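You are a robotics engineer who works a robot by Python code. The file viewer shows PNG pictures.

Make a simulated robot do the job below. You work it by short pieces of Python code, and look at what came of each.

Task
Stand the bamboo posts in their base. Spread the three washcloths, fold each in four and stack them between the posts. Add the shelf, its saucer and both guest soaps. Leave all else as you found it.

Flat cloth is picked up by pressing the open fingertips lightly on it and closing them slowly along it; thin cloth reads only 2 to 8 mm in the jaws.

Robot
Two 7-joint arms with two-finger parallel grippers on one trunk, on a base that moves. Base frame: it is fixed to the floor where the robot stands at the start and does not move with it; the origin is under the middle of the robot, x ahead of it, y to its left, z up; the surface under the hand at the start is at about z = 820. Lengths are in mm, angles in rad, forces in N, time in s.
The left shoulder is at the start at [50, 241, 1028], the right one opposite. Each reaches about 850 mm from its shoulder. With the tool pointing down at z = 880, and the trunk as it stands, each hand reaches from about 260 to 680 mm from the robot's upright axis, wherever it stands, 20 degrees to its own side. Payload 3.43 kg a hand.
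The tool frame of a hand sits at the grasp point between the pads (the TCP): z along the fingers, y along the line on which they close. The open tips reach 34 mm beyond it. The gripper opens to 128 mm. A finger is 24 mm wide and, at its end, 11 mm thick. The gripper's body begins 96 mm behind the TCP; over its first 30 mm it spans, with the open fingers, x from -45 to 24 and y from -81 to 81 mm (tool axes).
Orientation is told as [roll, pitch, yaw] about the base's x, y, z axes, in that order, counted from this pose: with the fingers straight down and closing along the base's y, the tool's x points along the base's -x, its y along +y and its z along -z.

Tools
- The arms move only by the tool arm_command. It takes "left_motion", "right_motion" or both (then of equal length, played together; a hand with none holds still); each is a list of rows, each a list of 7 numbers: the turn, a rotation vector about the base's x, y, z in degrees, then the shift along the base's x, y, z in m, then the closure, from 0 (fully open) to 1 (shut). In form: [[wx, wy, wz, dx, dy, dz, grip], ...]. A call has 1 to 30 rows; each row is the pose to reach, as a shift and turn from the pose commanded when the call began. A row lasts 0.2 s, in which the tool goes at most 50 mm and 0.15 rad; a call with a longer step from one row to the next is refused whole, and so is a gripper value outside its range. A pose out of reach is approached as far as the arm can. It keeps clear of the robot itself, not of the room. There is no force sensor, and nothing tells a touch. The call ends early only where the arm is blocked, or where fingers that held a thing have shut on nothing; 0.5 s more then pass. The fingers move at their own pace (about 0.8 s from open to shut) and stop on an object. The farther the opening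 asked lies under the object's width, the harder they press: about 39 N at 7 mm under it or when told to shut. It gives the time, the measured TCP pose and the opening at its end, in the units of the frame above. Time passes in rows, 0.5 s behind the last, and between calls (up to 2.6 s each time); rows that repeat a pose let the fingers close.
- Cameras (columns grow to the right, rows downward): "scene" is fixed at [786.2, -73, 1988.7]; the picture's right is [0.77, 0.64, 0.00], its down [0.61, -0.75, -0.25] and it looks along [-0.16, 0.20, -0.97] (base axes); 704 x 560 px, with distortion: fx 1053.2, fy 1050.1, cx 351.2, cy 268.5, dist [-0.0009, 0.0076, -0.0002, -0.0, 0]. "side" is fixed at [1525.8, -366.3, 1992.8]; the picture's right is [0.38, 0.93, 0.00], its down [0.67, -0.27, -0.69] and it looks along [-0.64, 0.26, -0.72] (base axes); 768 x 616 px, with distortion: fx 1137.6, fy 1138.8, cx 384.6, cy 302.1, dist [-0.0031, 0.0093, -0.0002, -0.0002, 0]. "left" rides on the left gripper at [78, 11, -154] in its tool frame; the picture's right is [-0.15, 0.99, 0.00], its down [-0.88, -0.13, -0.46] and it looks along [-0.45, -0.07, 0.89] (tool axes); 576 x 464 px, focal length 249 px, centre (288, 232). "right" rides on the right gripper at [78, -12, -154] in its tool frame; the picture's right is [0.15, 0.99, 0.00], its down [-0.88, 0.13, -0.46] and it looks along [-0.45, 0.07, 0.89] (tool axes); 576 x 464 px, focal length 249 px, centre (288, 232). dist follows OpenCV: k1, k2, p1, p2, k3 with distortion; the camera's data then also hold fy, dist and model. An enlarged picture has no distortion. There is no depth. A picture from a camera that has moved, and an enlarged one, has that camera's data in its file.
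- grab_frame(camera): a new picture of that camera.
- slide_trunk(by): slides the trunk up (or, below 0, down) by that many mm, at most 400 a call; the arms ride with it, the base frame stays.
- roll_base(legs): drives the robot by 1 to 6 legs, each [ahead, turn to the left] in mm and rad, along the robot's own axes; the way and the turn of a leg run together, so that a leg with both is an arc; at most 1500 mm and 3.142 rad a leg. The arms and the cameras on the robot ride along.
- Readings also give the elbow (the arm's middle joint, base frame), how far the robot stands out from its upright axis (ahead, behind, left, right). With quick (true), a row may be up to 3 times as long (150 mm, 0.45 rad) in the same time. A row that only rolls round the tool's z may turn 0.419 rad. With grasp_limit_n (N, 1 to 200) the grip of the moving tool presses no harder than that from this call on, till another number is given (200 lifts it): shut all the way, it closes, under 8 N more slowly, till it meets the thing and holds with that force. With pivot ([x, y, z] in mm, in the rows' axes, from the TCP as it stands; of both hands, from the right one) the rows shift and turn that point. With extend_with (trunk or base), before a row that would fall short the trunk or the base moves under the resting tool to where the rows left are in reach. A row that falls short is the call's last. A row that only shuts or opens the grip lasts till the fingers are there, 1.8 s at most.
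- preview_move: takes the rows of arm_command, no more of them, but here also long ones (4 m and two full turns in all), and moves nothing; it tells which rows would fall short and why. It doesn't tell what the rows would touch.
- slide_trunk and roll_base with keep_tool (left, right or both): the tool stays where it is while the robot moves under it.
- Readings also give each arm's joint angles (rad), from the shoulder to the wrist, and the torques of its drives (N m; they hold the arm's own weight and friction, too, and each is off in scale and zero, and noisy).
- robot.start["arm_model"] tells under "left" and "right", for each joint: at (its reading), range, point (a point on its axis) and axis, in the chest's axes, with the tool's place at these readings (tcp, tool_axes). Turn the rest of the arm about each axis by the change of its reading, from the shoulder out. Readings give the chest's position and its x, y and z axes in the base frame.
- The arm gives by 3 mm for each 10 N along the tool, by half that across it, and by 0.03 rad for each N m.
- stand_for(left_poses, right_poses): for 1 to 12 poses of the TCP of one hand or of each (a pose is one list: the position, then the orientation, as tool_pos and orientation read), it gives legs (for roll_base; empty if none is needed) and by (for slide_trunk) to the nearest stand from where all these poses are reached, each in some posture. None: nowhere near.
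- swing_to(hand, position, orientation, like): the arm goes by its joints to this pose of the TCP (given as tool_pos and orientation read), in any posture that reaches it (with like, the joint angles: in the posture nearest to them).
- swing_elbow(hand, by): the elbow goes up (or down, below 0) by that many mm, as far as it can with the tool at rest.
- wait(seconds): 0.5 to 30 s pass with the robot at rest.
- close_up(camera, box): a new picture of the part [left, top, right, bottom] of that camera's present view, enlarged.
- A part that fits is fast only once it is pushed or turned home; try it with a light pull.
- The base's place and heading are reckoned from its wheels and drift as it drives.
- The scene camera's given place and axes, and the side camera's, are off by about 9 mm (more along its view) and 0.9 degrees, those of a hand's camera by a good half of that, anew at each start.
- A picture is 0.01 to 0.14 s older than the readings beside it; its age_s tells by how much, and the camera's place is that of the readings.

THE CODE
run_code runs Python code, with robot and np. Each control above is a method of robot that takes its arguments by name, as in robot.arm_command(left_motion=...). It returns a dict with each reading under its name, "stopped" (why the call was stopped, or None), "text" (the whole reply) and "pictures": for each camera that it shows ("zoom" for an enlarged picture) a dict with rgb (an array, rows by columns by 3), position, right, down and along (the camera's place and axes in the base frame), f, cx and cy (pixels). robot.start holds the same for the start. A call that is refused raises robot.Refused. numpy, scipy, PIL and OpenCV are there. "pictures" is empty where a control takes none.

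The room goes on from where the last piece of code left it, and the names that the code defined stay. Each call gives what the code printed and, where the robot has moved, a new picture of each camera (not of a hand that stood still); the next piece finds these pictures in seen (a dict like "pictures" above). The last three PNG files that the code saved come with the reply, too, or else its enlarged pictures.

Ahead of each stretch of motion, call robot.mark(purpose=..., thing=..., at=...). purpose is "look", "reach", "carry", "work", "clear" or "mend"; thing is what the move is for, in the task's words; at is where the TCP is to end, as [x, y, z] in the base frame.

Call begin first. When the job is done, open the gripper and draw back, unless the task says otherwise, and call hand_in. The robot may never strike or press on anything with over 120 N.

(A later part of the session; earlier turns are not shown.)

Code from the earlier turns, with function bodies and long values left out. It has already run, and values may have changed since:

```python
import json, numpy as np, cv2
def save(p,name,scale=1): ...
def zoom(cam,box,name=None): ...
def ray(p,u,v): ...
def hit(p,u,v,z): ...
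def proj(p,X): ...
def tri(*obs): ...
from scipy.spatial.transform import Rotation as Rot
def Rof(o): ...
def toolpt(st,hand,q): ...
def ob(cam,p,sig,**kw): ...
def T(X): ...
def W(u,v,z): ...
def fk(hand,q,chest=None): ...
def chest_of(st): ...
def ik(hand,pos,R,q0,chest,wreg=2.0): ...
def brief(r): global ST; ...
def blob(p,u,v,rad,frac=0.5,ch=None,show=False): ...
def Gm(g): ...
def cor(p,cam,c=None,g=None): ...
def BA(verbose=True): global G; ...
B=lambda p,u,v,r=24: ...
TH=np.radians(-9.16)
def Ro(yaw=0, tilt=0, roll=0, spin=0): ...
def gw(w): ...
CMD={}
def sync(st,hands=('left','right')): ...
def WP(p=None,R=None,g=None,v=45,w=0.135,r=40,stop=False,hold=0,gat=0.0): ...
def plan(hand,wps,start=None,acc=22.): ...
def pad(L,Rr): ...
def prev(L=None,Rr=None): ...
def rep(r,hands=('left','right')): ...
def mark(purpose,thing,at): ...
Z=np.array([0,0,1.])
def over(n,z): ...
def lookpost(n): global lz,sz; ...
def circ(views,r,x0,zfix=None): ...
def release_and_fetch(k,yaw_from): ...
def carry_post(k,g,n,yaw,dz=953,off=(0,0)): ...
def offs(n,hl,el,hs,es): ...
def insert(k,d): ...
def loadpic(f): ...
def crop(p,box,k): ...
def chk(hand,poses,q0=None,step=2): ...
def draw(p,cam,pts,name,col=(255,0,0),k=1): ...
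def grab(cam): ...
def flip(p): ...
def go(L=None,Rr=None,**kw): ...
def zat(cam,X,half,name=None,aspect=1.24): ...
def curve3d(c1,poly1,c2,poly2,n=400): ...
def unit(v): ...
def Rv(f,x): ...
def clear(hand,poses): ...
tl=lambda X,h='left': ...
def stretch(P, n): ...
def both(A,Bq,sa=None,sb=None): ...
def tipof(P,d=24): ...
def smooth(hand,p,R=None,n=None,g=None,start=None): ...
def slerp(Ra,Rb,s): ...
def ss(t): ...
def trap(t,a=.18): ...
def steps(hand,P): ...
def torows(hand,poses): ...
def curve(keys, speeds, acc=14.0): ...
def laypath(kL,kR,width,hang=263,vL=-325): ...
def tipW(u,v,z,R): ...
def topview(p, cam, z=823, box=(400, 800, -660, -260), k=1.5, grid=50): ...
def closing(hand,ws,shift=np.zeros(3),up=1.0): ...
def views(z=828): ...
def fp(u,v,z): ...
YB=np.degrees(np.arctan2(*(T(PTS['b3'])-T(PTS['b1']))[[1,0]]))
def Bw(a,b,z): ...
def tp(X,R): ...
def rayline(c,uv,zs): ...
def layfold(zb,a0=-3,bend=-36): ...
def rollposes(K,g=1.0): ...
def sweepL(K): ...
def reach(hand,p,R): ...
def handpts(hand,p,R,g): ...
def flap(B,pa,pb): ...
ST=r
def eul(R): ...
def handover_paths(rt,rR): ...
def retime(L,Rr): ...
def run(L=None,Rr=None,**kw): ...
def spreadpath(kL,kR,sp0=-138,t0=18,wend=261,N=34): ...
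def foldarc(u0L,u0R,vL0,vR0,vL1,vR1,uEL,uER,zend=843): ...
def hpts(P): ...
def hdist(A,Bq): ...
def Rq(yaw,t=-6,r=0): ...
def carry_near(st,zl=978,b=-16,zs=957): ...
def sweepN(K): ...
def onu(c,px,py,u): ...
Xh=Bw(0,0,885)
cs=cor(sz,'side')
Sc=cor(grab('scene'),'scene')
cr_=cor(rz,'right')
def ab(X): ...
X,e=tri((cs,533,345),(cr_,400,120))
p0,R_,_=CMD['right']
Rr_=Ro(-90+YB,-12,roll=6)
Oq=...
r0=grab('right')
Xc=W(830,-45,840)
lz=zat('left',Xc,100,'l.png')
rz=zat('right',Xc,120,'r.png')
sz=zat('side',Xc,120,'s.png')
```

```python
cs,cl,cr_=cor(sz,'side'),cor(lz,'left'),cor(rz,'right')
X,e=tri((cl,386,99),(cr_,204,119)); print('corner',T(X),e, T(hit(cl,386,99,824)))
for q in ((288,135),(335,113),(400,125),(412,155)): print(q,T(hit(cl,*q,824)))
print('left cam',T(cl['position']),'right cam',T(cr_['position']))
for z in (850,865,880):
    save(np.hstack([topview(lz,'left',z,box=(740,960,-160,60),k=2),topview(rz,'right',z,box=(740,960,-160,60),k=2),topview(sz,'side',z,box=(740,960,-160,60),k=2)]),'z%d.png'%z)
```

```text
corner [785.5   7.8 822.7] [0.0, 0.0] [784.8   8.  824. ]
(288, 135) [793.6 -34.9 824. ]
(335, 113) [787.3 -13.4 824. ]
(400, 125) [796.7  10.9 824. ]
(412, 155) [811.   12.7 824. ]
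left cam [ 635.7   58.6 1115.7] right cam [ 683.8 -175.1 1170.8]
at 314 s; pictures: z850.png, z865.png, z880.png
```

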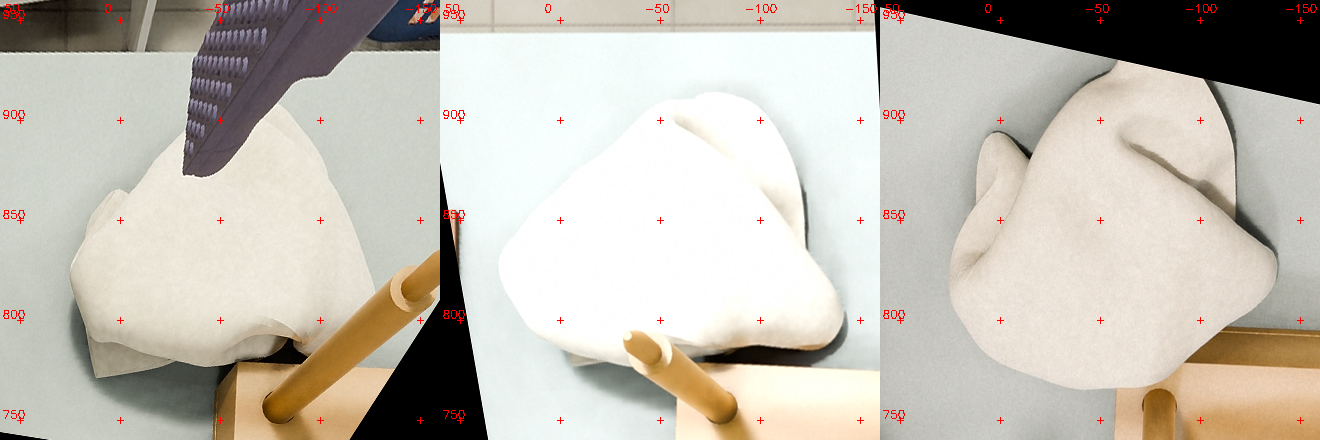

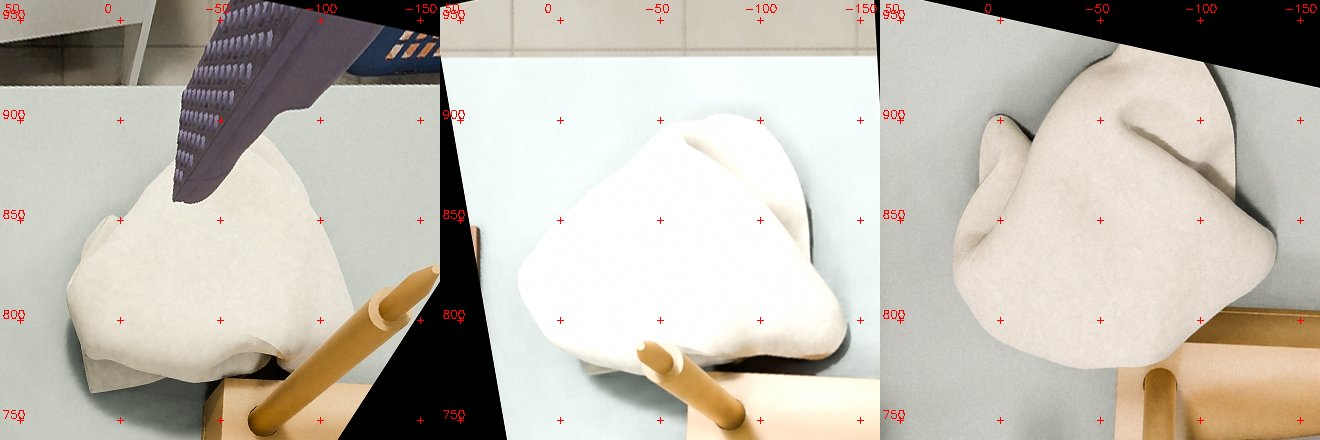

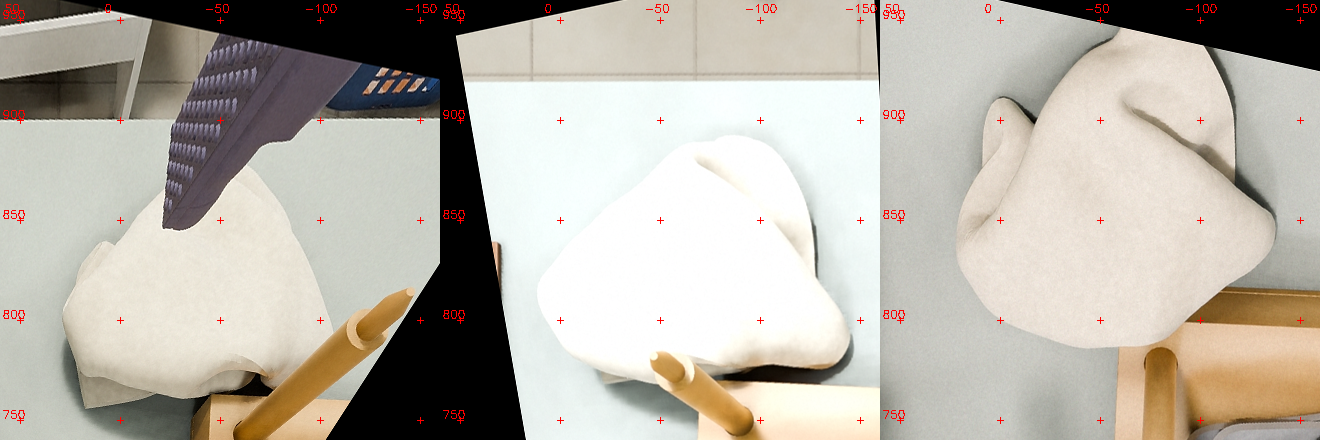

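```python
print(np.round(robot.start['arm_model']['left']['range'],2).tolist()); print(np.round(robot.start['arm_model']['right']['range'],2).tolist())
for yaw,t in ((-30,25),(-20,20),(-40,22),(-45,28)):
    R=Ro(yaw,t); P=[(tipW(825,-12,836,R),R,gw(60))]; print(yaw,t,int(reach('left',P[0][0],R)),end=' '); clear('left',P)
RH=Ro(-35,23); tgL=tipW(825,-12,836,RH)
A=plan('left',[WP(tgL+Z*55-RH[:,2]*10,RH,gw(60),r=30,v=30),WP(tgL,RH,v=14)])
RSB=Ro(75,76,spin=180)
Bq=plan('right',[WP(W(680,-260,1075),Ro(85,38,spin=180),gw(40),r=60,v=35),WP(W(635,-320,1135),RSB,gw(40),v=30)])
print(len(A),len(Bq)); chk('left',A); chk('right',Bq); clear('left',A); clear('right',Bq); print(hdist(A,Bq))
Lq=plan('left',[WP(W(805,5,1000),Ro(-32,28),v=28,r=60),WP(W(735,5,1190),Ro(-20,40),v=34,r=90),WP(W(635,-60,1335),Ro(-10,24),v=28)],start=(tgL,RH,1.0),acc=8)
print(len(Lq),[int(reach('left',p,R)) for p,R,_ in Lq]); chk('left',A+Lq); pv=prev(A+Lq,Bq)
```

```text
[[-1.15, 2.97], [-0.4, 2.57], [-2.57, 2.57], [0.03, 2.51], [-2.86, 2.86], [-2.01, 2.01], [-3.0, 3.0]]
[[-1.15, 2.97], [-0.4, 2.57], [-2.57, 2.57], [0.03, 2.51], [-2.86, 2.86], [-2.01, 2.01], [-3.0, 3.0]]
-30 25 538 left post clearance 16 lowest body z 944
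-20 20 545 left post clearance 7 lowest body z 950
-40 22 560 left post clearance 23 lowest body z 948
-45 28 554 left post clearance 38 lowest body z 940
11 10
left ik worst 0.0 q [1.69, 0.67, -1.98, 1.03, 1.96, -0.95, -0.34] elbow [ 455.   123.8 1149.9]
right ik worst 0.0 q [1.53, 0.91, -1.31, 1.88, -0.87, 0.58, -0.65] elbow [ 391.3 -768.9 1124.7]
left post clearance 19 lowest body z 946
right post clearance 60 lowest body z 1087
[174, 187, 185, 189, 196, 210, 227, 248, 268, 280, 286]
20 [548, 544, 539, 535, 530, 525, 515, 503, 493, 484, 475, 467, 476, 485, 495, 506, 519, 530, 539, 543]
left ik worst 0.0 q [2.6, 0.54, -1.85, 1.08, 2.07, -1.83, 0.41] elbow [ 348.2   89.8 1361.7]
31 rows: every row is in reach
at 314 s; pictures: scene, side
```

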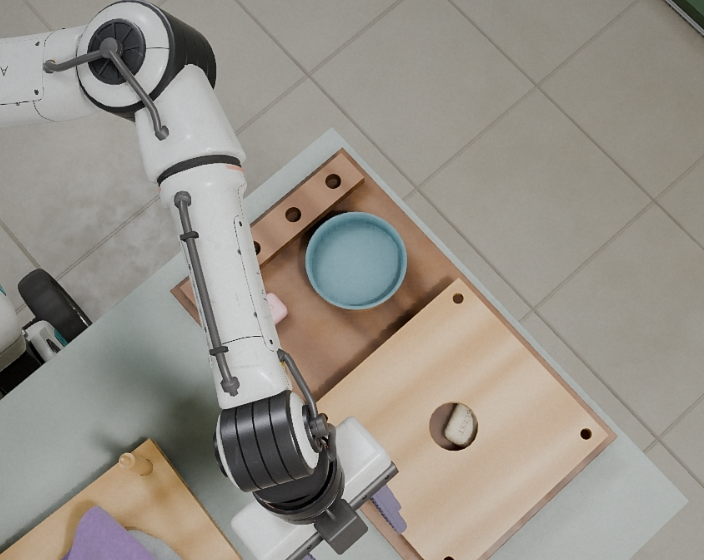

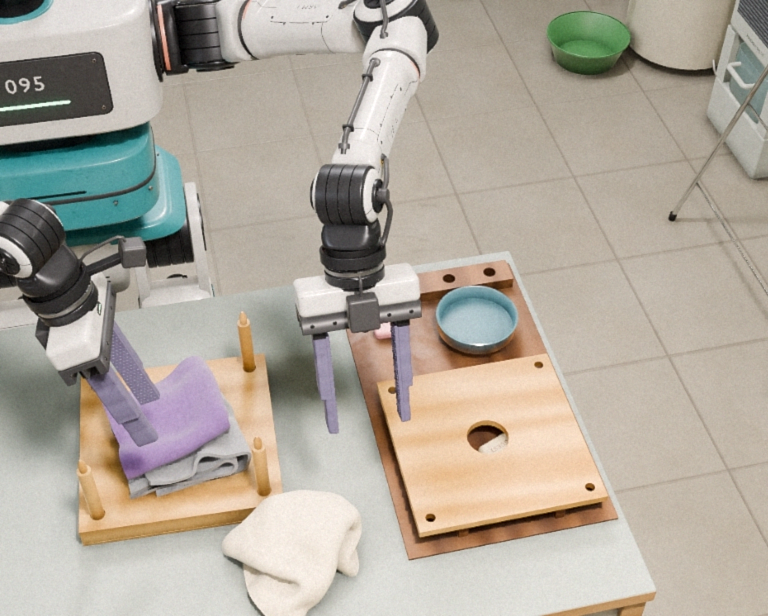

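```python
RH=Ro(-45,27); tgL=tipW(824,-18,838,RH)
A=plan('left',[WP(tgL+Z*50-RH[:,2]*10,RH,gw(56),r=30,v=30),WP(tgL,RH,v=14)])
clear('left',A)
mark('reach','cream washcloth',tgL)
go(A,Bq)
run(closing('left',[44,32,20,8,0],up=0)+[(tgL,RH,1.0)],None,grasp_limit_n=25)
lz=zat('left',tgL+RH[:,2]*34,90,'l.png'); sz=zat('side',Xc,120,'s.png'); rz=zat('right',Bw(0,0,890),130,'r.png')
```

```text
left post clearance 32 lowest body z 943
12 rows: every row is in reach
t 316.5 left uvz [813.1  -6.9 869.9] err [-0.   0.2  1.6] [-0.3 -0.2  0.2] w 55.0 q [1.63, 0.71, -1.89, 1.01, 2.03, -0.96, -0.61] elb [ 448.4  134.1 1137. ] tq [12.51, -0.95, 4.61, -0.59, 0.12, 0.04, -0.03]
t 316.5 right uvz [ 634.3 -320.5 1135.4] err [-0.7 -0.5  0.4] [-0.  0. -0.] w 39.8 q [1.53, 0.91, -1.31, 1.89, -0.88, 0.58, -0.65] elb [ 390.5 -769.7 1125. ] tq [12.29, 0.69, 7.1, -0.59, 0.39, -0.81, -0.06]
t 319.6 left uvz [813.   -7.4 870.9] err [-0.  -0.3  2.6] [ 0.1 -0.3 -0.1] w 17.6 q [1.63, 0.71, -1.88, 1.01, 2.02, -0.96, -0.61] elb [ 448.5  133.1 1138. ] tq [12.57, -1.37, 4.24, -0.76, -0.01, 0.06, 0.04]
at 320 s; pictures: scene, right, left, side, l.png, s.png, r.png
```

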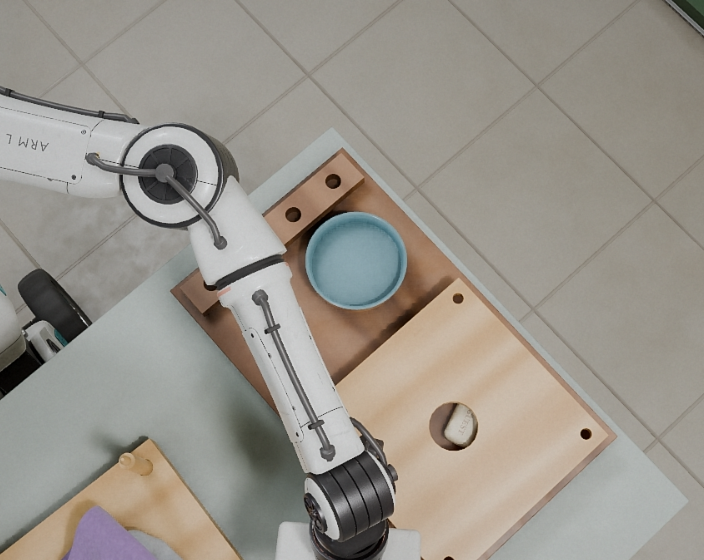

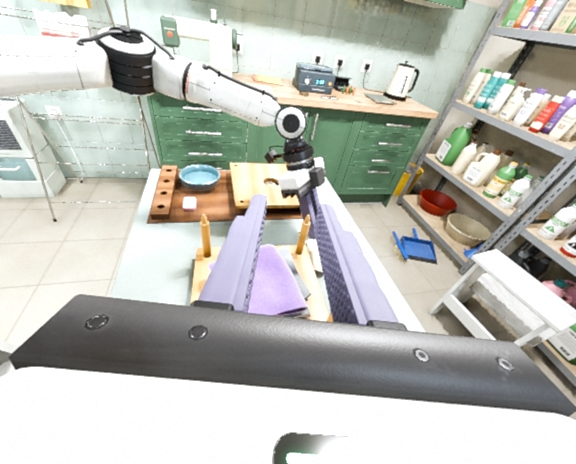

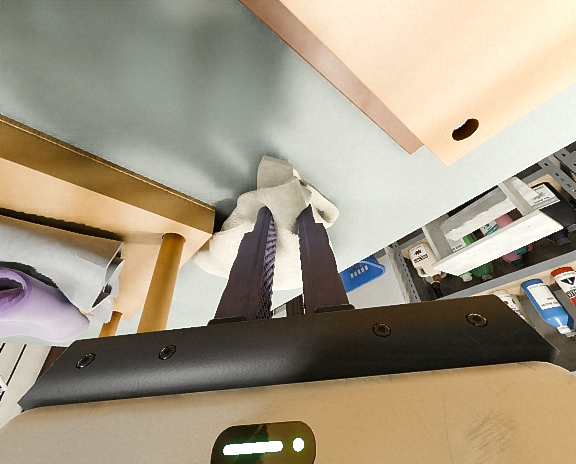

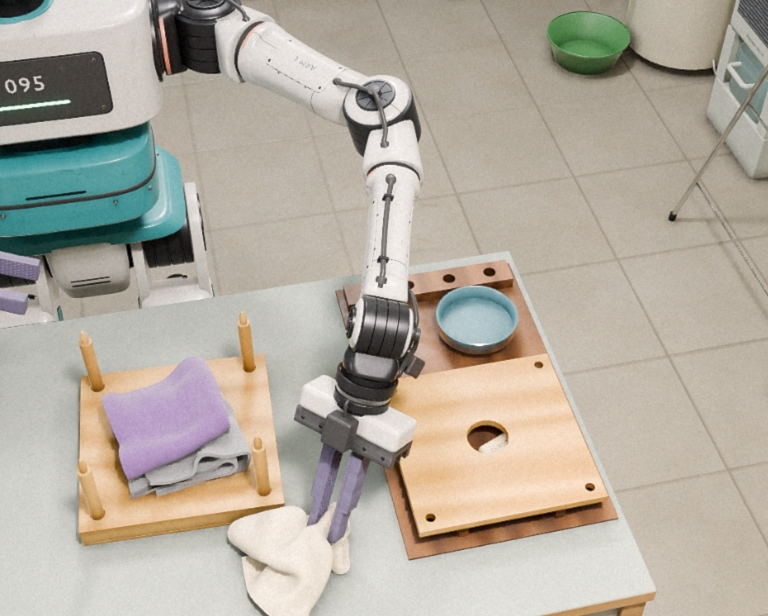

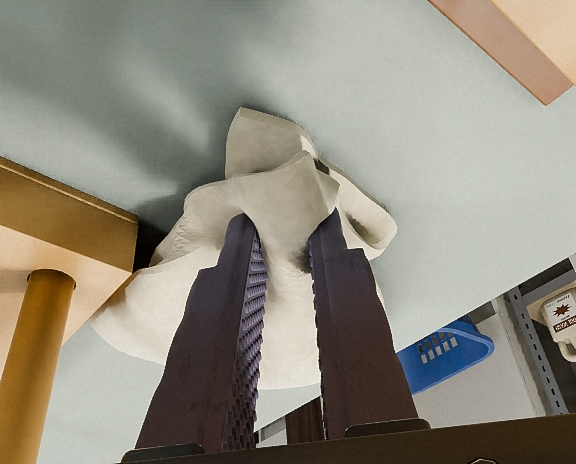

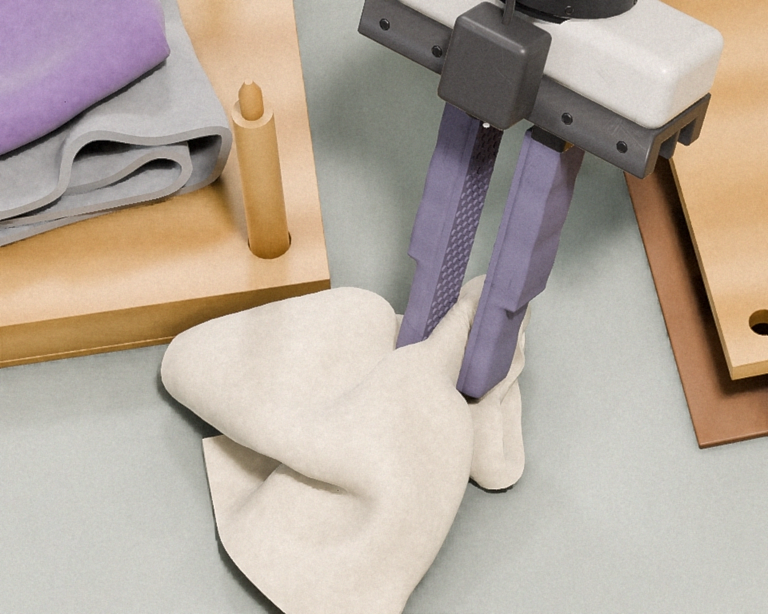

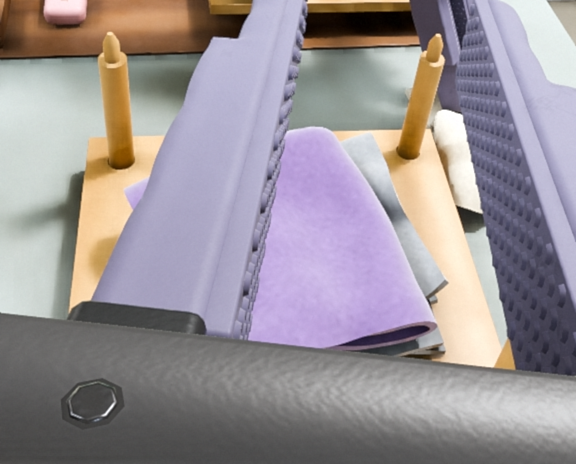

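```python
Lq=plan('left',[WP(W(805,8,1000),Ro(-40,30),v=28,r=60),WP(W(735,5,1190),Ro(-24,40),v=34,r=90),WP(W(645,-65,1325),Ro(-12,26),v=26)],acc=7)
mark('carry','cream washcloth',Lq[-1][0])
go(Lq,None)
Xm=W(660,-70,1190)
sz=zat('side',Xm,170,'s.png'); lz=zat('left',Xm,130,'l.png'); rz=zat('right',Xm,170,'r.png')
```

```text
21 rows: every row is in reach
t 324.1 left uvz [ 644.6  -64.8 1324.8] err [-0.4  0.2 -0.2] [-0.  -0.1  0.1] w 16.0 q [2.59, 0.57, -1.84, 1.14, 2.06, -1.76, 0.4] elb [ 348.9   97.8 1356. ] tq [9.75, -3.55, 3.9, -2.49, -0.32, 0.32, 0.22]
at 325 s; pictures: scene, left, side, s.png, l.png, r.png
```

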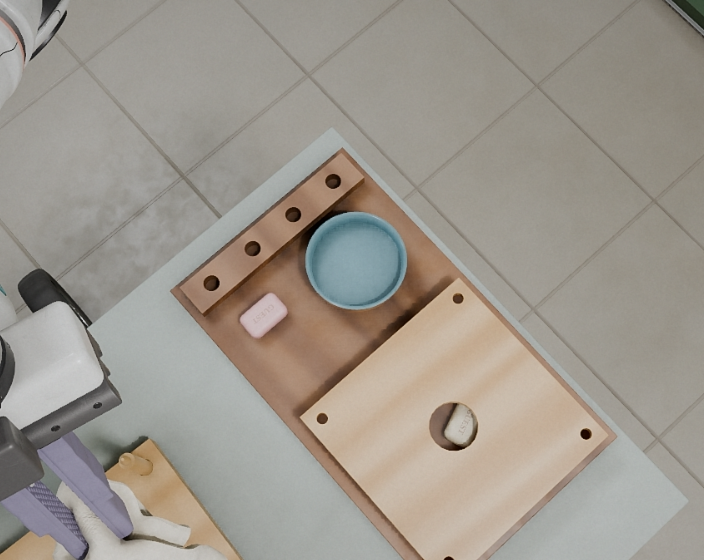

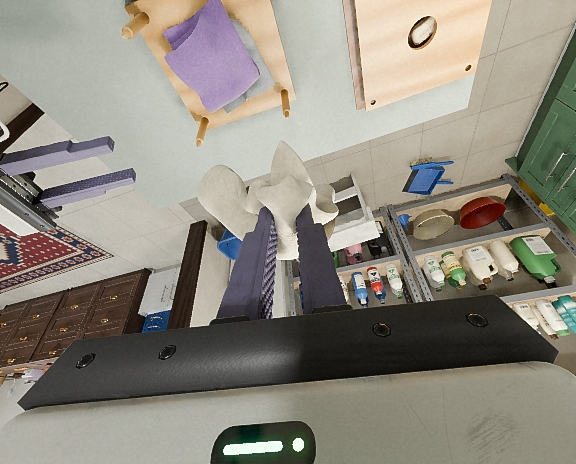

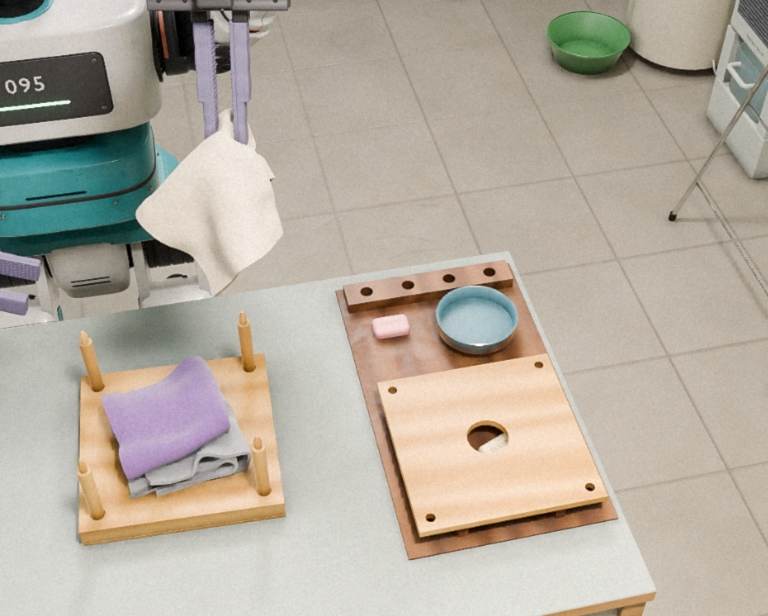

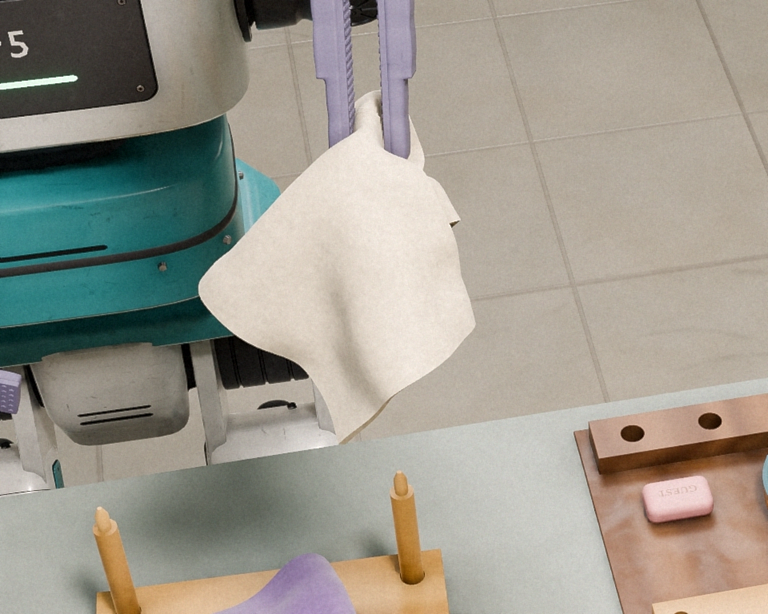

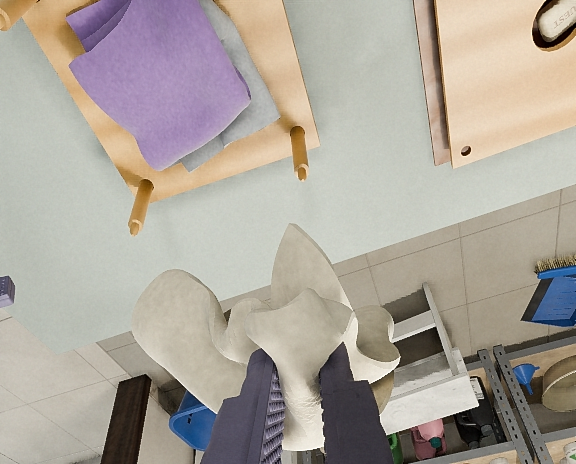

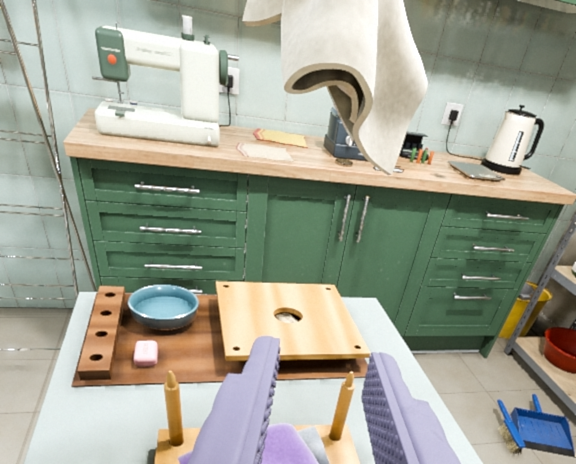

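```python
X,e=tri((cor(sz,'side'),342,443),(cor(rz,'right'),391,174)); print(T(X),e)
rz=zoom('right',[230,0,400,135],'r.png'); sz=zat('side',X+Z*50,90,'s.png'); rz2=zat('right',X+Z*15,35,'r2.png')
```

```text
[ 735.4 -104.7 1166.9] [0.4, 0.4]
at 325 s; pictures: r.png, s.png, r2.png
```

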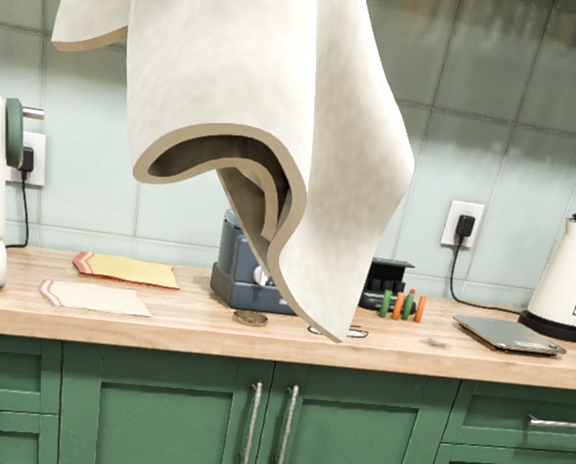

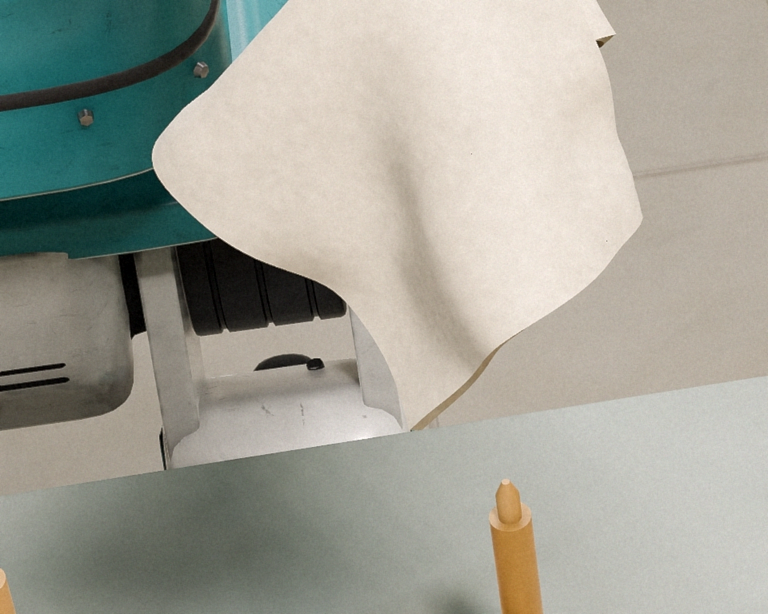

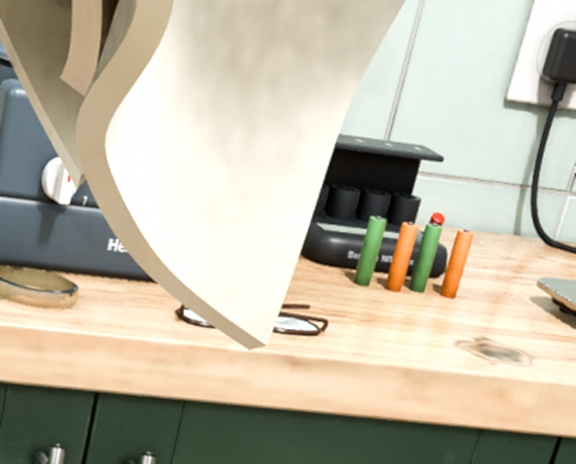

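```python
cs=cor(sz,'side'); c2=cor(rz2,'right'); c1=cor(rz,'right')
B,e=tri((cs,411,431),(c2,258,347)); print(T(B),e)
print('a'); Ea=curve3d(cs,[(401,402),(390,370),(370,335),(345,300)],c2,[(258,346),(195,298),(145,248),(110,190),(98,135),(120,90),(160,40),(170,0)])
print('b'); Eb=curve3d(cs,[(440,408),(470,381),(497,349)],c2,[(266,340),(300,250),(335,140),(360,70),(403,0)])
print('b2'); Eb2=curve3d(cs,[(530,325),(575,297),(610,255),(642,215)],c1,[(342,340),(362,290),(378,240),(395,212),(413,178),(410,140),(395,85)])
fl=flap(B,Ea[1],Eb[1])
```

```text
[ 735.4 -102.9 1165.9] [0.3, 0.3]
a
   (401, 402) [ 727.1 -104.6 1170. ] [0.1, 0.1]
   (390, 370) [ 717.7 -106.4 1175. ] [0.0, 0.0]
   (370, 335) [ 708.1 -110.6 1181.6] [0.1, 0.1]
   (345, 300) [ 700.  -116.4 1190. ] [0.0, 0.0]
b
   (440, 408) [ 742.6  -93.5 1180.6] [0.0, 0.0]
   (470, 381) [ 748.7  -83.8 1195.9] [0.0, 0.0]
   (497, 349) [ 755.5  -75.8 1211.1] [2.1, 2.1]
b2
   (530, 325) [ 761.3  -65.1 1226.9] [0.1, 0.1]
   (575, 297) [ 761.3  -51.4 1235.3] [0.0, 0.0]
   (610, 255) [ 758.6  -40.4 1244.5] [1.9, 1.9]
   (642, 215) [ 757.7  -31.6 1249. ] [8.2, 8.2]
edge a (-169, 27) edge b (55, 52) diag (148, 64) normal (113, -22) angle 92
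at 325 s; pictures: none, as the robot has not moved
```

```python
pL0,RL0,_=CMD['left']; ch=chest_of(ST)
kB=RL0.T@(B-pL0); ka,kb,kn=[RL0.T@x for x in fl[:3]]; g0=RL0.T@Z
qL0=np.array(ST['left_joint angles']); qR0=np.array(ST['right_joint angles'])
def pathik(hand,P0,P1,q,n=6):
    w=0
    for j in range(1,n+1):
        q,e=ik(hand,P0[0]+(P1[0]-P0[0])*j/n,slerp(P0[1],P1[1],j/n),q,ch); w=max(w,e)
    return q,w
hd=lambda x:(round(np.degrees(np.arctan2(T(x)[1],T(x)[0]))),round(np.degrees(np.arcsin(x[2]))))
def graspR(a,b,n,down=12):
    f=unit(a); x=unit(b-f*(b@f)); th=np.radians(down); f,x=f*np.cos(th)-x*np.sin(th),x*np.cos(th)+f*np.sin(th)
    return np.column_stack([x,np.cross(f,x),f])
res=[]
for yaw,t,sp in ((-90,30,25),(-90,40,25),(-75,30,45),(-60,26,60),(-100,35,15),(-75,40,45),(-45,22,75),(-30,20,90),(-90,30,10)):
  for pos in ((600,-70,1320),(640,-70,1300),(640,-40,1280),(690,-60,1290)):
    R=Ro(yaw,t,spin=sp); p=W(*pos); Bn=p+R@kB; Rg=graspR(R@ka,R@kb,R@kn)
    q,e=pathik('left',CMD['left'],(p,R),qL0); pg=Bn+Rg[:,0]*4-Rg[:,2]*7; q2,e2=pathik('right',CMD['right'],(pg,Rg),qR0)
    print((yaw,t,sp),pos,'L',round(e,1),int(reach('left',p,R)),round(q[5],2),'dg',round(np.degrees(np.arccos((R.T@Z)@g0))),'B',T(Bn).round(),'f',hd(Rg[:,2]),'y',hd(Rg[:,1]),'R',round(e2,1),int(reach('right',pg,Rg)),q2[4:].round(2))
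```

```text
(-90, 30, 25) (600, -70, 1320) L 0.1 572 -1.99 dg 12 B [ 576. -169. 1163.] f (98, 9) y (10, -13) R 0.0 440 [-0.6  0.7 -0.9]
(-90, 30, 25) (640, -70, 1300) L 0.1 588 -1.99 dg 12 B [ 616. -169. 1143.] f (98, 9) y (10, -13) R 0.0 479 [-0.5  0.8 -1. ]
(-90, 30, 25) (640, -40, 1280) L 0.1 581 -1.99 dg 12 B [ 616. -139. 1123.] f (98, 9) y (10, -13) R 0.0 489 [-0.6  0.8 -1.1]
(-90, 30, 25) (690, -60, 1290) L 14.5 622 -1.99 dg 12 B [ 666. -159. 1133.] f (98, 9) y (10, -13) R 0.0 530 [-0.5  0.9 -1.1]
(-90, 40, 25) (600, -70, 1320) L 0.0 563 -1.97 dg 19 B [ 576. -195. 1183.] f (98, -1) y (8, -15) R 0.0 438 [-0.6  0.7 -0.7]
(-90, 40, 25) (640, -70, 1300) L 0.0 580 -1.97 dg 19 B [ 616. -195. 1163.] f (98, -1) y (8, -15) R 0.0 474 [-0.6  0.8 -0.8]
(-90, 40, 25) (640, -40, 1280) L 0.0 576 -1.98 dg 19 B [ 616. -165. 1143.] f (98, -1) y (8, -15) R 0.0 480 [-0.6  0.8 -0.9]
(-90, 40, 25) (690, -60, 1290) L 7.6 615 -1.99 dg 19 B [ 666. -185. 1153.] f (98, -1) y (8, -15) R 0.0 524 [-0.6  1.  -0.9]
(-75, 30, 45) (600, -70, 1320) L 0.0 550 -1.95 dg 21 B [ 600. -165. 1159.] f (98, 9) y (8, -3) R 0.0 460 [-0.6  0.7 -1.1]
(-75, 30, 45) (640, -70, 1300) L 0.0 565 -1.92 dg 21 B [ 640. -165. 1139.] f (98, 9) y (8, -3) R 0.0 499 [-0.6  0.8 -1.2]
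(-75, 30, 45) (640, -40, 1280) L 0.0 557 -1.91 dg 21 B [ 640. -135. 1119.] f (98, 9) y (8, -3) R 0.0 508 [-0.6  0.8 -1.3]
(-75, 30, 45) (690, -60, 1290) L 0.0 597 -1.97 dg 21 B [ 690. -155. 1129.] f (98, 9) y (8, -3) R 0.0 550 [-0.5  1.  -1.3]
(-60, 26, 60) (600, -70, 1320) L 0.0 538 -1.92 dg 25 B [ 617. -146. 1150.] f (100, 14) y (10, 3) R 0.0 495 [-0.6  0.8 -1.4]
(-60, 26, 60) (640, -70, 1300) L 0.0 551 -1.88 dg 25 B [ 657. -146. 1130.] f (100, 14) y (10, 3) R 0.0 534 [-0.5  1.  -1.5]
(-60, 26, 60) (640, -40, 1280) L 0.0 542 -1.86 dg 25 B [ 657. -116. 1110.] f (100, 14) y (10, 3) R 0.0 546 [-0.6  1.  -1.5]
(-60, 26, 60) (690, -60, 1290) L 0.0 582 -1.89 dg 25 B [ 707. -136. 1120.] f (100, 14) y (10, 3) R 0.0 586 [-0.5  1.2 -1.6]
(-100, 35, 15) (600, -70, 1320) L 5.8 584 -1.99 dg 12 B [ 558. -180. 1175.] f (96, 5) y (8, -19) R 0.0 411 [-0.6  0.6 -0.7]
(-100, 35, 15) (640, -70, 1300) L 10.0 602 -1.99 dg 12 B [ 598. -180. 1155.] f (96, 5) y (8, -19) R 0.0 449 [-0.6  0.7 -0.8]
(-100, 35, 15) (640, -40, 1280) L 7.5 596 -1.99 dg 12 B [ 598. -150. 1135.] f (96, 5) y (8, -19) R 0.0 457 [-0.6  0.6 -0.8]
(-100, 35, 15) (690, -60, 1290) L 30.8 637 -1.99 dg 12 B [ 648. -170. 1145.] f (96, 5) y (8, -19) R 0.0 500 [-0.5  0.8 -0.9]
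(-75, 40, 45) (600, -70, 1320) L 0.0 534 -1.81 dg 27 B [ 607. -191. 1177.] f (98, -1) y (8, -2) R 0.0 464 [-0.6  0.8 -1. ]
(-75, 40, 45) (640, -70, 1300) L 0.0 549 -1.79 dg 27 B [ 647. -191. 1157.] f (98, -1) y (8, -2) R 0.0 500 [-0.6  0.9 -1.1]
(-75, 40, 45) (640, -40, 1280) L 0.0 545 -1.79 dg 27 B [ 647. -161. 1137.] f (98, -1) y (8, -2) R 0.0 506 [-0.6  0.9 -1.1]
(-75, 40, 45) (690, -60, 1290) L 0.0 583 -1.84 dg 27 B [ 697. -181. 1147.] f (98, -1) y (8, -2) R 0.0 551 [-0.6  1.1 -1.2]
(-45, 22, 75) (600, -70, 1320) L 0.0 534 -1.94 dg 29 B [ 626. -125. 1143.] f (103, 20) y (11, 6) R 0.0 524 [-0.5  0.9 -1.6]
(-45, 22, 75) (640, -70, 1300) L 0.0 545 -1.89 dg 29 B [ 666. -125. 1123.] f (103, 20) y (11, 6) R 0.0 564 [-0.5  1.1 -1.6]
(-45, 22, 75) (640, -40, 1280) L 0.0 535 -1.87 dg 29 B [ 666.  -95. 1103.] f (103, 20) y (11, 6) R 0.0 577 [-0.5  1.1 -1.7]
(-45, 22, 75) (690, -60, 1290) L 0.0 575 -1.87 dg 29 B [ 716. -115. 1113.] f (103, 20) y (11, 6) R 3.3 615 [-0.5  1.5 -1.8]
(-30, 20, 90) (600, -70, 1320) L 0.0 530 -1.95 dg 32 B [ 632. -108. 1140.] f (105, 25) y (11, 9) R 0.0 548 [-0.5  1.  -1.7]
(-30, 20, 90) (640, -70, 1300) L 0.0 541 -1.89 dg 32 B [ 672. -108. 1120.] f (105, 25) y (11, 9) R 0.0 588 [-0.5  1.2 -1.8]
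(-30, 20, 90) (640, -40, 1280) L 0.0 529 -1.87 dg 32 B [ 672.  -78. 1100.] f (105, 25) y (11, 9) R 0.1 604 [-0.5  1.3 -1.9]
(-30, 20, 90) (690, -60, 1290) L 0.0 570 -1.86 dg 32 B [ 722.  -98. 1110.] f (105, 25) y (11, 9) R 22.5 639 [-0.4  1.5 -1.9]
(-90, 30, 10) (600, -70, 1320) L 0.1 572 -1.99 dg 6 B [ 579. -174. 1166.] f (110, 11) y (24, -20) R 0.0 491 [-0.4  1.  -0.9]
(-90, 30, 10) (640, -70, 1300) L 0.1 588 -1.99 dg 6 B [ 619. -174. 1146.] f (110, 11) y (24, -20) R 0.0 530 [-0.4  1.1 -1. ]
(-90, 30, 10) (640, -40, 1280) L 0.1 581 -1.99 dg 6 B [ 619. -144. 1126.] f (110, 11) y (24, -20) R 0.0 540 [-0.4  1.1 -1.1]
(-90, 30, 10) (690, -60, 1290) L 14.5 622 -1.99 dg 6 B [ 669. -164. 1136.] f (110, 11) y (24, -20) R 0.0 582 [-0.4  1.3 -1.1]
at 325 s; pictures: none, as the robot has not moved
```

```python
RL1=Ro(-78,32,spin=45); pL1=W(630,-75,1315)
Bn=pL1+RL1@kB; Rg=graspR(RL1@ka,RL1@kb,RL1@kn); print(T(Bn),hd(Rg[:,2]),hd(Rg[:,1]))
N=19
A=[(pL0+(pL1-pL0)*ss(j/N),slerp(RL0,RL1,trap(j/N,.3)),1.0) for j in range(1,N+1)]
pg=Bn+Rg[:,0]*2-Rg[:,2]*112
p0,R0_,_=CMD['right']
Bq=[(p0+(pg-p0)*ss(j/N),slerp(R0_,Rg,ss(j/N)),gw(44)) for j in range(1,N+1)]
print(T(pg),min(hdist(A,Bq))); clear('right',Bq)
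mark('work','cream washcloth',pL1)
go(A,Bq)
sz=zat('side',Bn+Z*40,110,'s.png'); lz=zat('left',Bn,110,'l.png'); rz=zat('right',Bn,90,'r.png')
```

```text
[ 626.  -175.3 1157.3] (95, 7) (5, -3)
[ 634.9 -286.4 1146.4] 206
right post clearance 167 lowest body z 1070
19 rows: every row is in reach
t 329.5 left uvz [ 630.6  -74.9 1315.5] err [0.6 0.1 0.5] [-0.   0.2 -0.2] w 14.4 q [2.3, 0.61, -1.48, 0.87, 2.25, -1.96, -1.49] elb [ 398.9  107.9 1306. ] tq [10.87, -4.33, 4.16, -0.52, 0.52, 0.21, -0.19]
t 329.5 right uvz [ 634.4 -286.3 1146.7] err [-0.6  0.1  0.3] [-0.1 -0.3 -0.1] w 43.8 q [1.15, 0.62, -0.97, 1.56, -0.48, 0.89, -1.2] elb [ 430.5 -703.4 1032. ] tq [14.21, 2.02, 6.51, 2.71, 0.77, -0.42, -0.05]
at 330 s; pictures: scene, right, left, side, s.png, l.png, r.png
```

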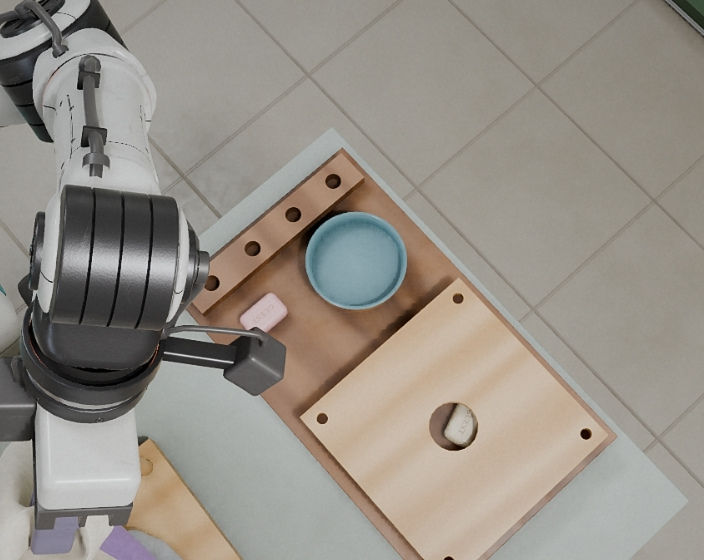

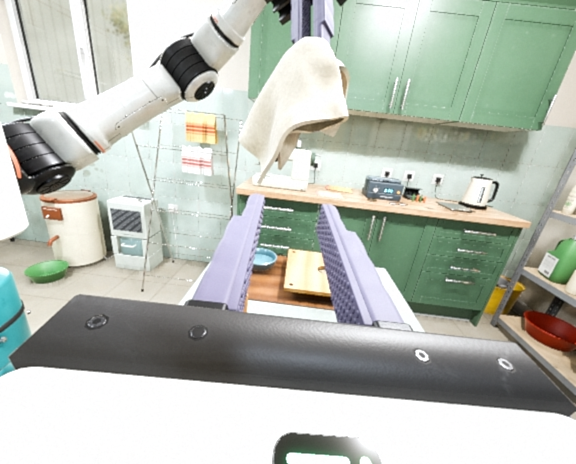

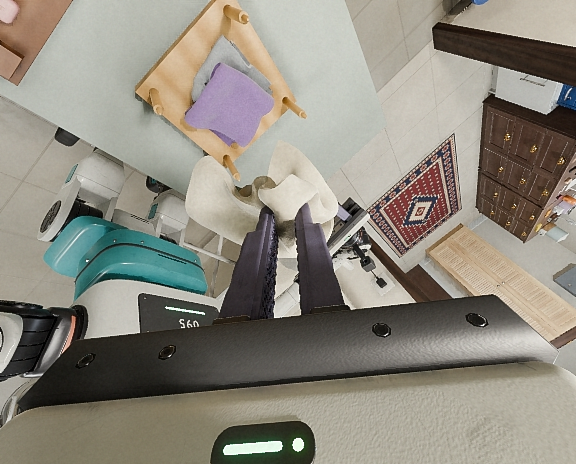

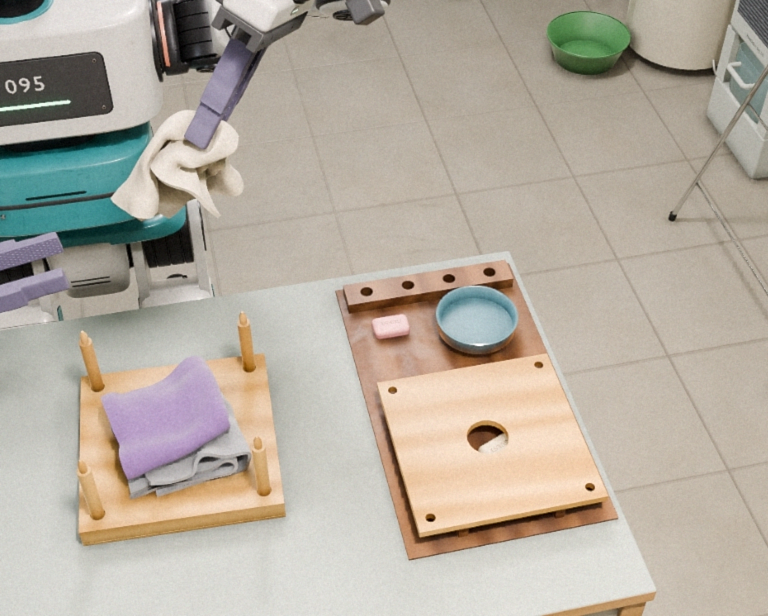

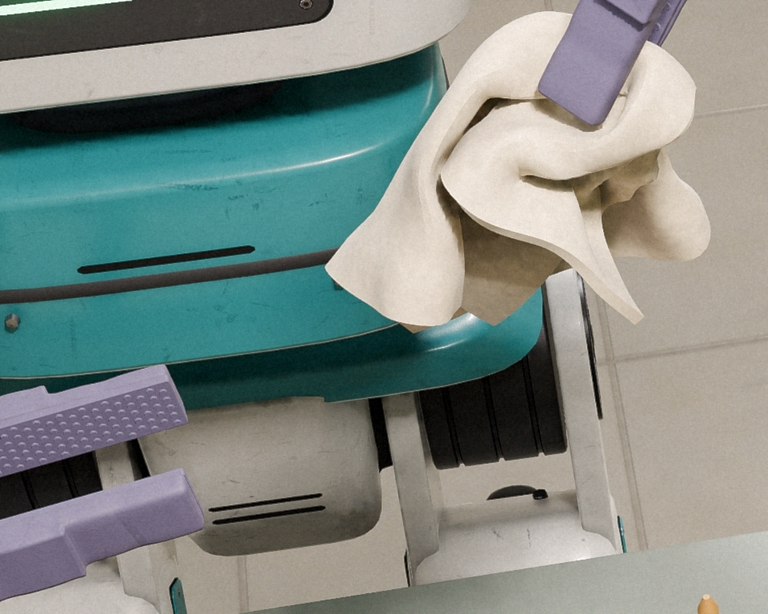

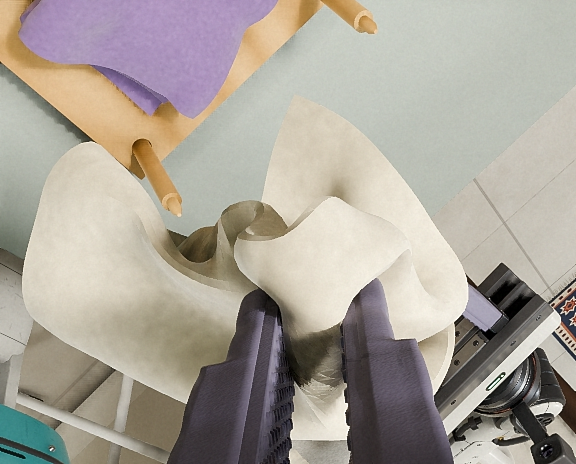

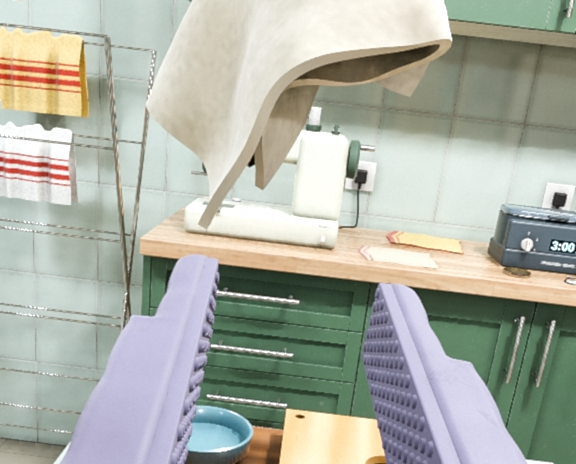

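```python
X,e=tri((cor(sz,'side'),415,333),(cor(rz,'right'),204,225)); print(T(X),e)
X2,e=tri((cor(sz,'side'),495,324),(cor(rz,'right'),261,188)); print(T(X2),e)
X3,e=tri((cor(sz,'side'),640,320),(cor(rz,'right'),407,97),(cor(lz,'left'),298,95)); print(T(X3),e)
X4,e=tri((cor(sz,'side'),326,265),(cor(rz,'right'),450,40)); print(T(X4),e)
sz=zat('side',X+Z*25,60,'s.png'); rz=zat('right',X+Z*25,55,'r.png')
```

```text
[ 591.4 -166.3 1154.6] [1.0, 1.0]
[ 610.  -136.  1168.5] [0.3, 0.3]
[ 671.   -85.2 1213.5] [0.6, 0.7, 0.7]
[ 665.  -187.1 1238.5] [11.2, 11.2]
at 330 s; pictures: s.png, r.png
```

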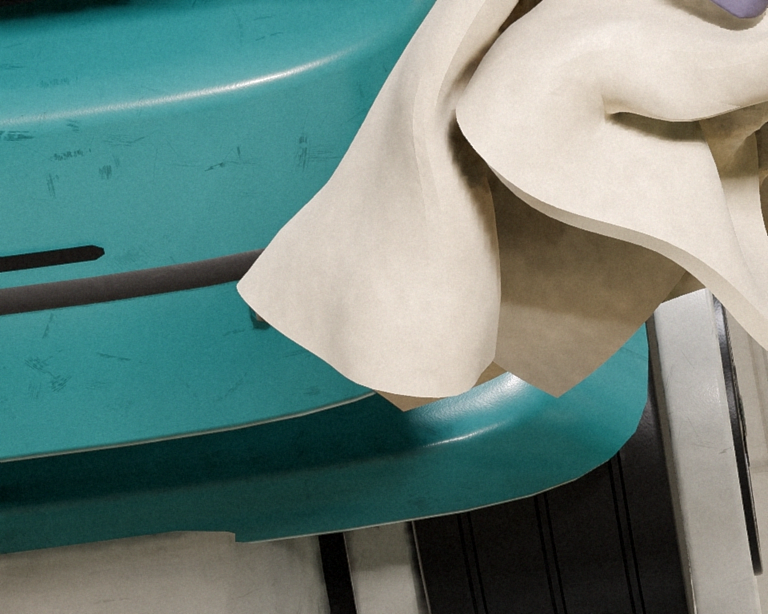

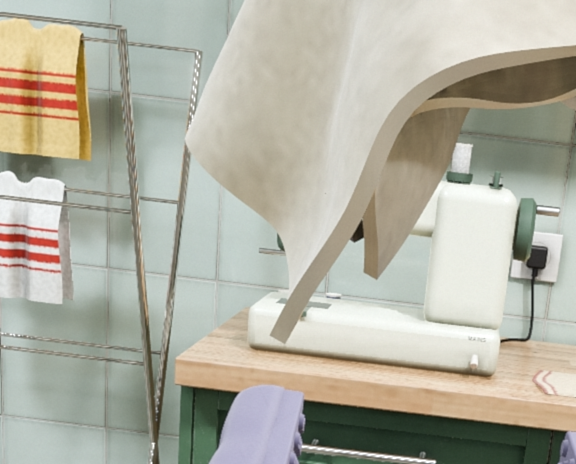

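```python
cs=cor(sz,'side'); c2=cor(rz,'right')
B,e=tri((cs,403,411),(c2,279,340)); print('B',T(B),e)
D2,e=tri((cs,557,397),(c2,372,277)); print('D2',T(D2),e)
print('a'); Ea=curve3d(cs,[(440,399),(475,386),(505,372)],c2,[(276,338),(288,305),(289,270),(284,245),(272,225),(230,195)])
print('b'); Eb=curve3d(cs,[(388,402),(376,393)],c2,[(279,340),(305,290),(335,245),(360,205),(385,140)])
print('D2 hem'); Ed=curve3d(cs,[(525,380),(497,363)],c2,[(372,277),(370,230),(368,190),(380,160)])
for q in ((305,290),(335,245),(360,205),(385,140)):
    o,d=ray(c2,*q); print(q,[T(o+d*((v-T(o)[1])/T(d)[1])).round().tolist() for v in (-165,-175,-185)])
```

```text
B [ 591.1 -167.1 1154.1] [0.7, 0.7]
D2 [ 609.8 -136.4 1168. ] [0.6, 0.6]
a
   (440, 399) [ 588.9 -159.7 1153.4] [0.3, 0.3]
   (475, 386) [ 588.1 -152.6 1154.3] [0.0, 0.0]
   (505, 372) [ 588.1 -146.3 1156.8] [0.0, 0.0]
b
   (388, 402) [ 591.6 -169.7 1156.4] [0.0, 0.0]
   (376, 393) [ 593.8 -171.4 1161. ] [0.0, 0.0]
D2 hem
   (525, 380) [ 609.4 -141.9 1172.4] [0.0, 0.0]
   (497, 363) [ 609.2 -146.6 1177.5] [0.0, 0.0]
(305, 290) [[596.0, -165.0, 1167.0], [597.0, -175.0, 1168.0], [599.0, -185.0, 1170.0]]
(335, 245) [[602.0, -165.0, 1178.0], [603.0, -175.0, 1179.0], [605.0, -185.0, 1180.0]]
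(360, 205) [[607.0, -165.0, 1188.0], [608.0, -175.0, 1189.0], [609.0, -185.0, 1189.0]]
(385, 140) [[612.0, -165.0, 1203.0], [613.0, -175.0, 1203.0], [614.0, -185.0, 1203.0]]
at 330 s; pictures: none, as the robot has not moved
```

```python
a_=W(-0.11,0.99,0.07); b_=W(0.42,-0.33,0.85)
Rg=graspR(a_,b_,None,down=0); print(hd(Rg[:,2]),hd(Rg[:,1]))
tg=B-Rg[:,2]*9+Rg[:,0]*1
print('D2 in tool',Rg.T@(D2-tg), [np.round(Rg.T@(x-tg)) for x in Ed])
Bq=plan('right',[WP(tg-Rg[:,2]*62,Rg,gw(42),v=20,r=22),WP(tg,Rg,v=14)],acc=10)
mark('reach','cream washcloth',tg)
go(None,Bq)
sz=zat('side',B+Z*25,70,'s.png'); rz=zat('right',B+Z*10,55,'r.png')
```

```text
(96, 4) (8, -23)
D2 in tool [18.7 15.4 38.4] [array([23., 13., 33.]), array([27., 10., 29.])]
10 rows: every row is in reach
t 332.5 right uvz [ 592.4 -176.  1154.6] err [-0.1  0.   0.3] [-0.1 -0.2 -0.2] w 43.8 q [1.32, 0.46, -1.2, 1.64, -0.48, 0.61, -0.79] elb [ 466.9 -659.1 1063. ] tq [15.07, -0.12, 6.71, 1.2, 0.48, -0.49, 0.02]
at 333 s; pictures: scene, right, side, s.png, r.png
```

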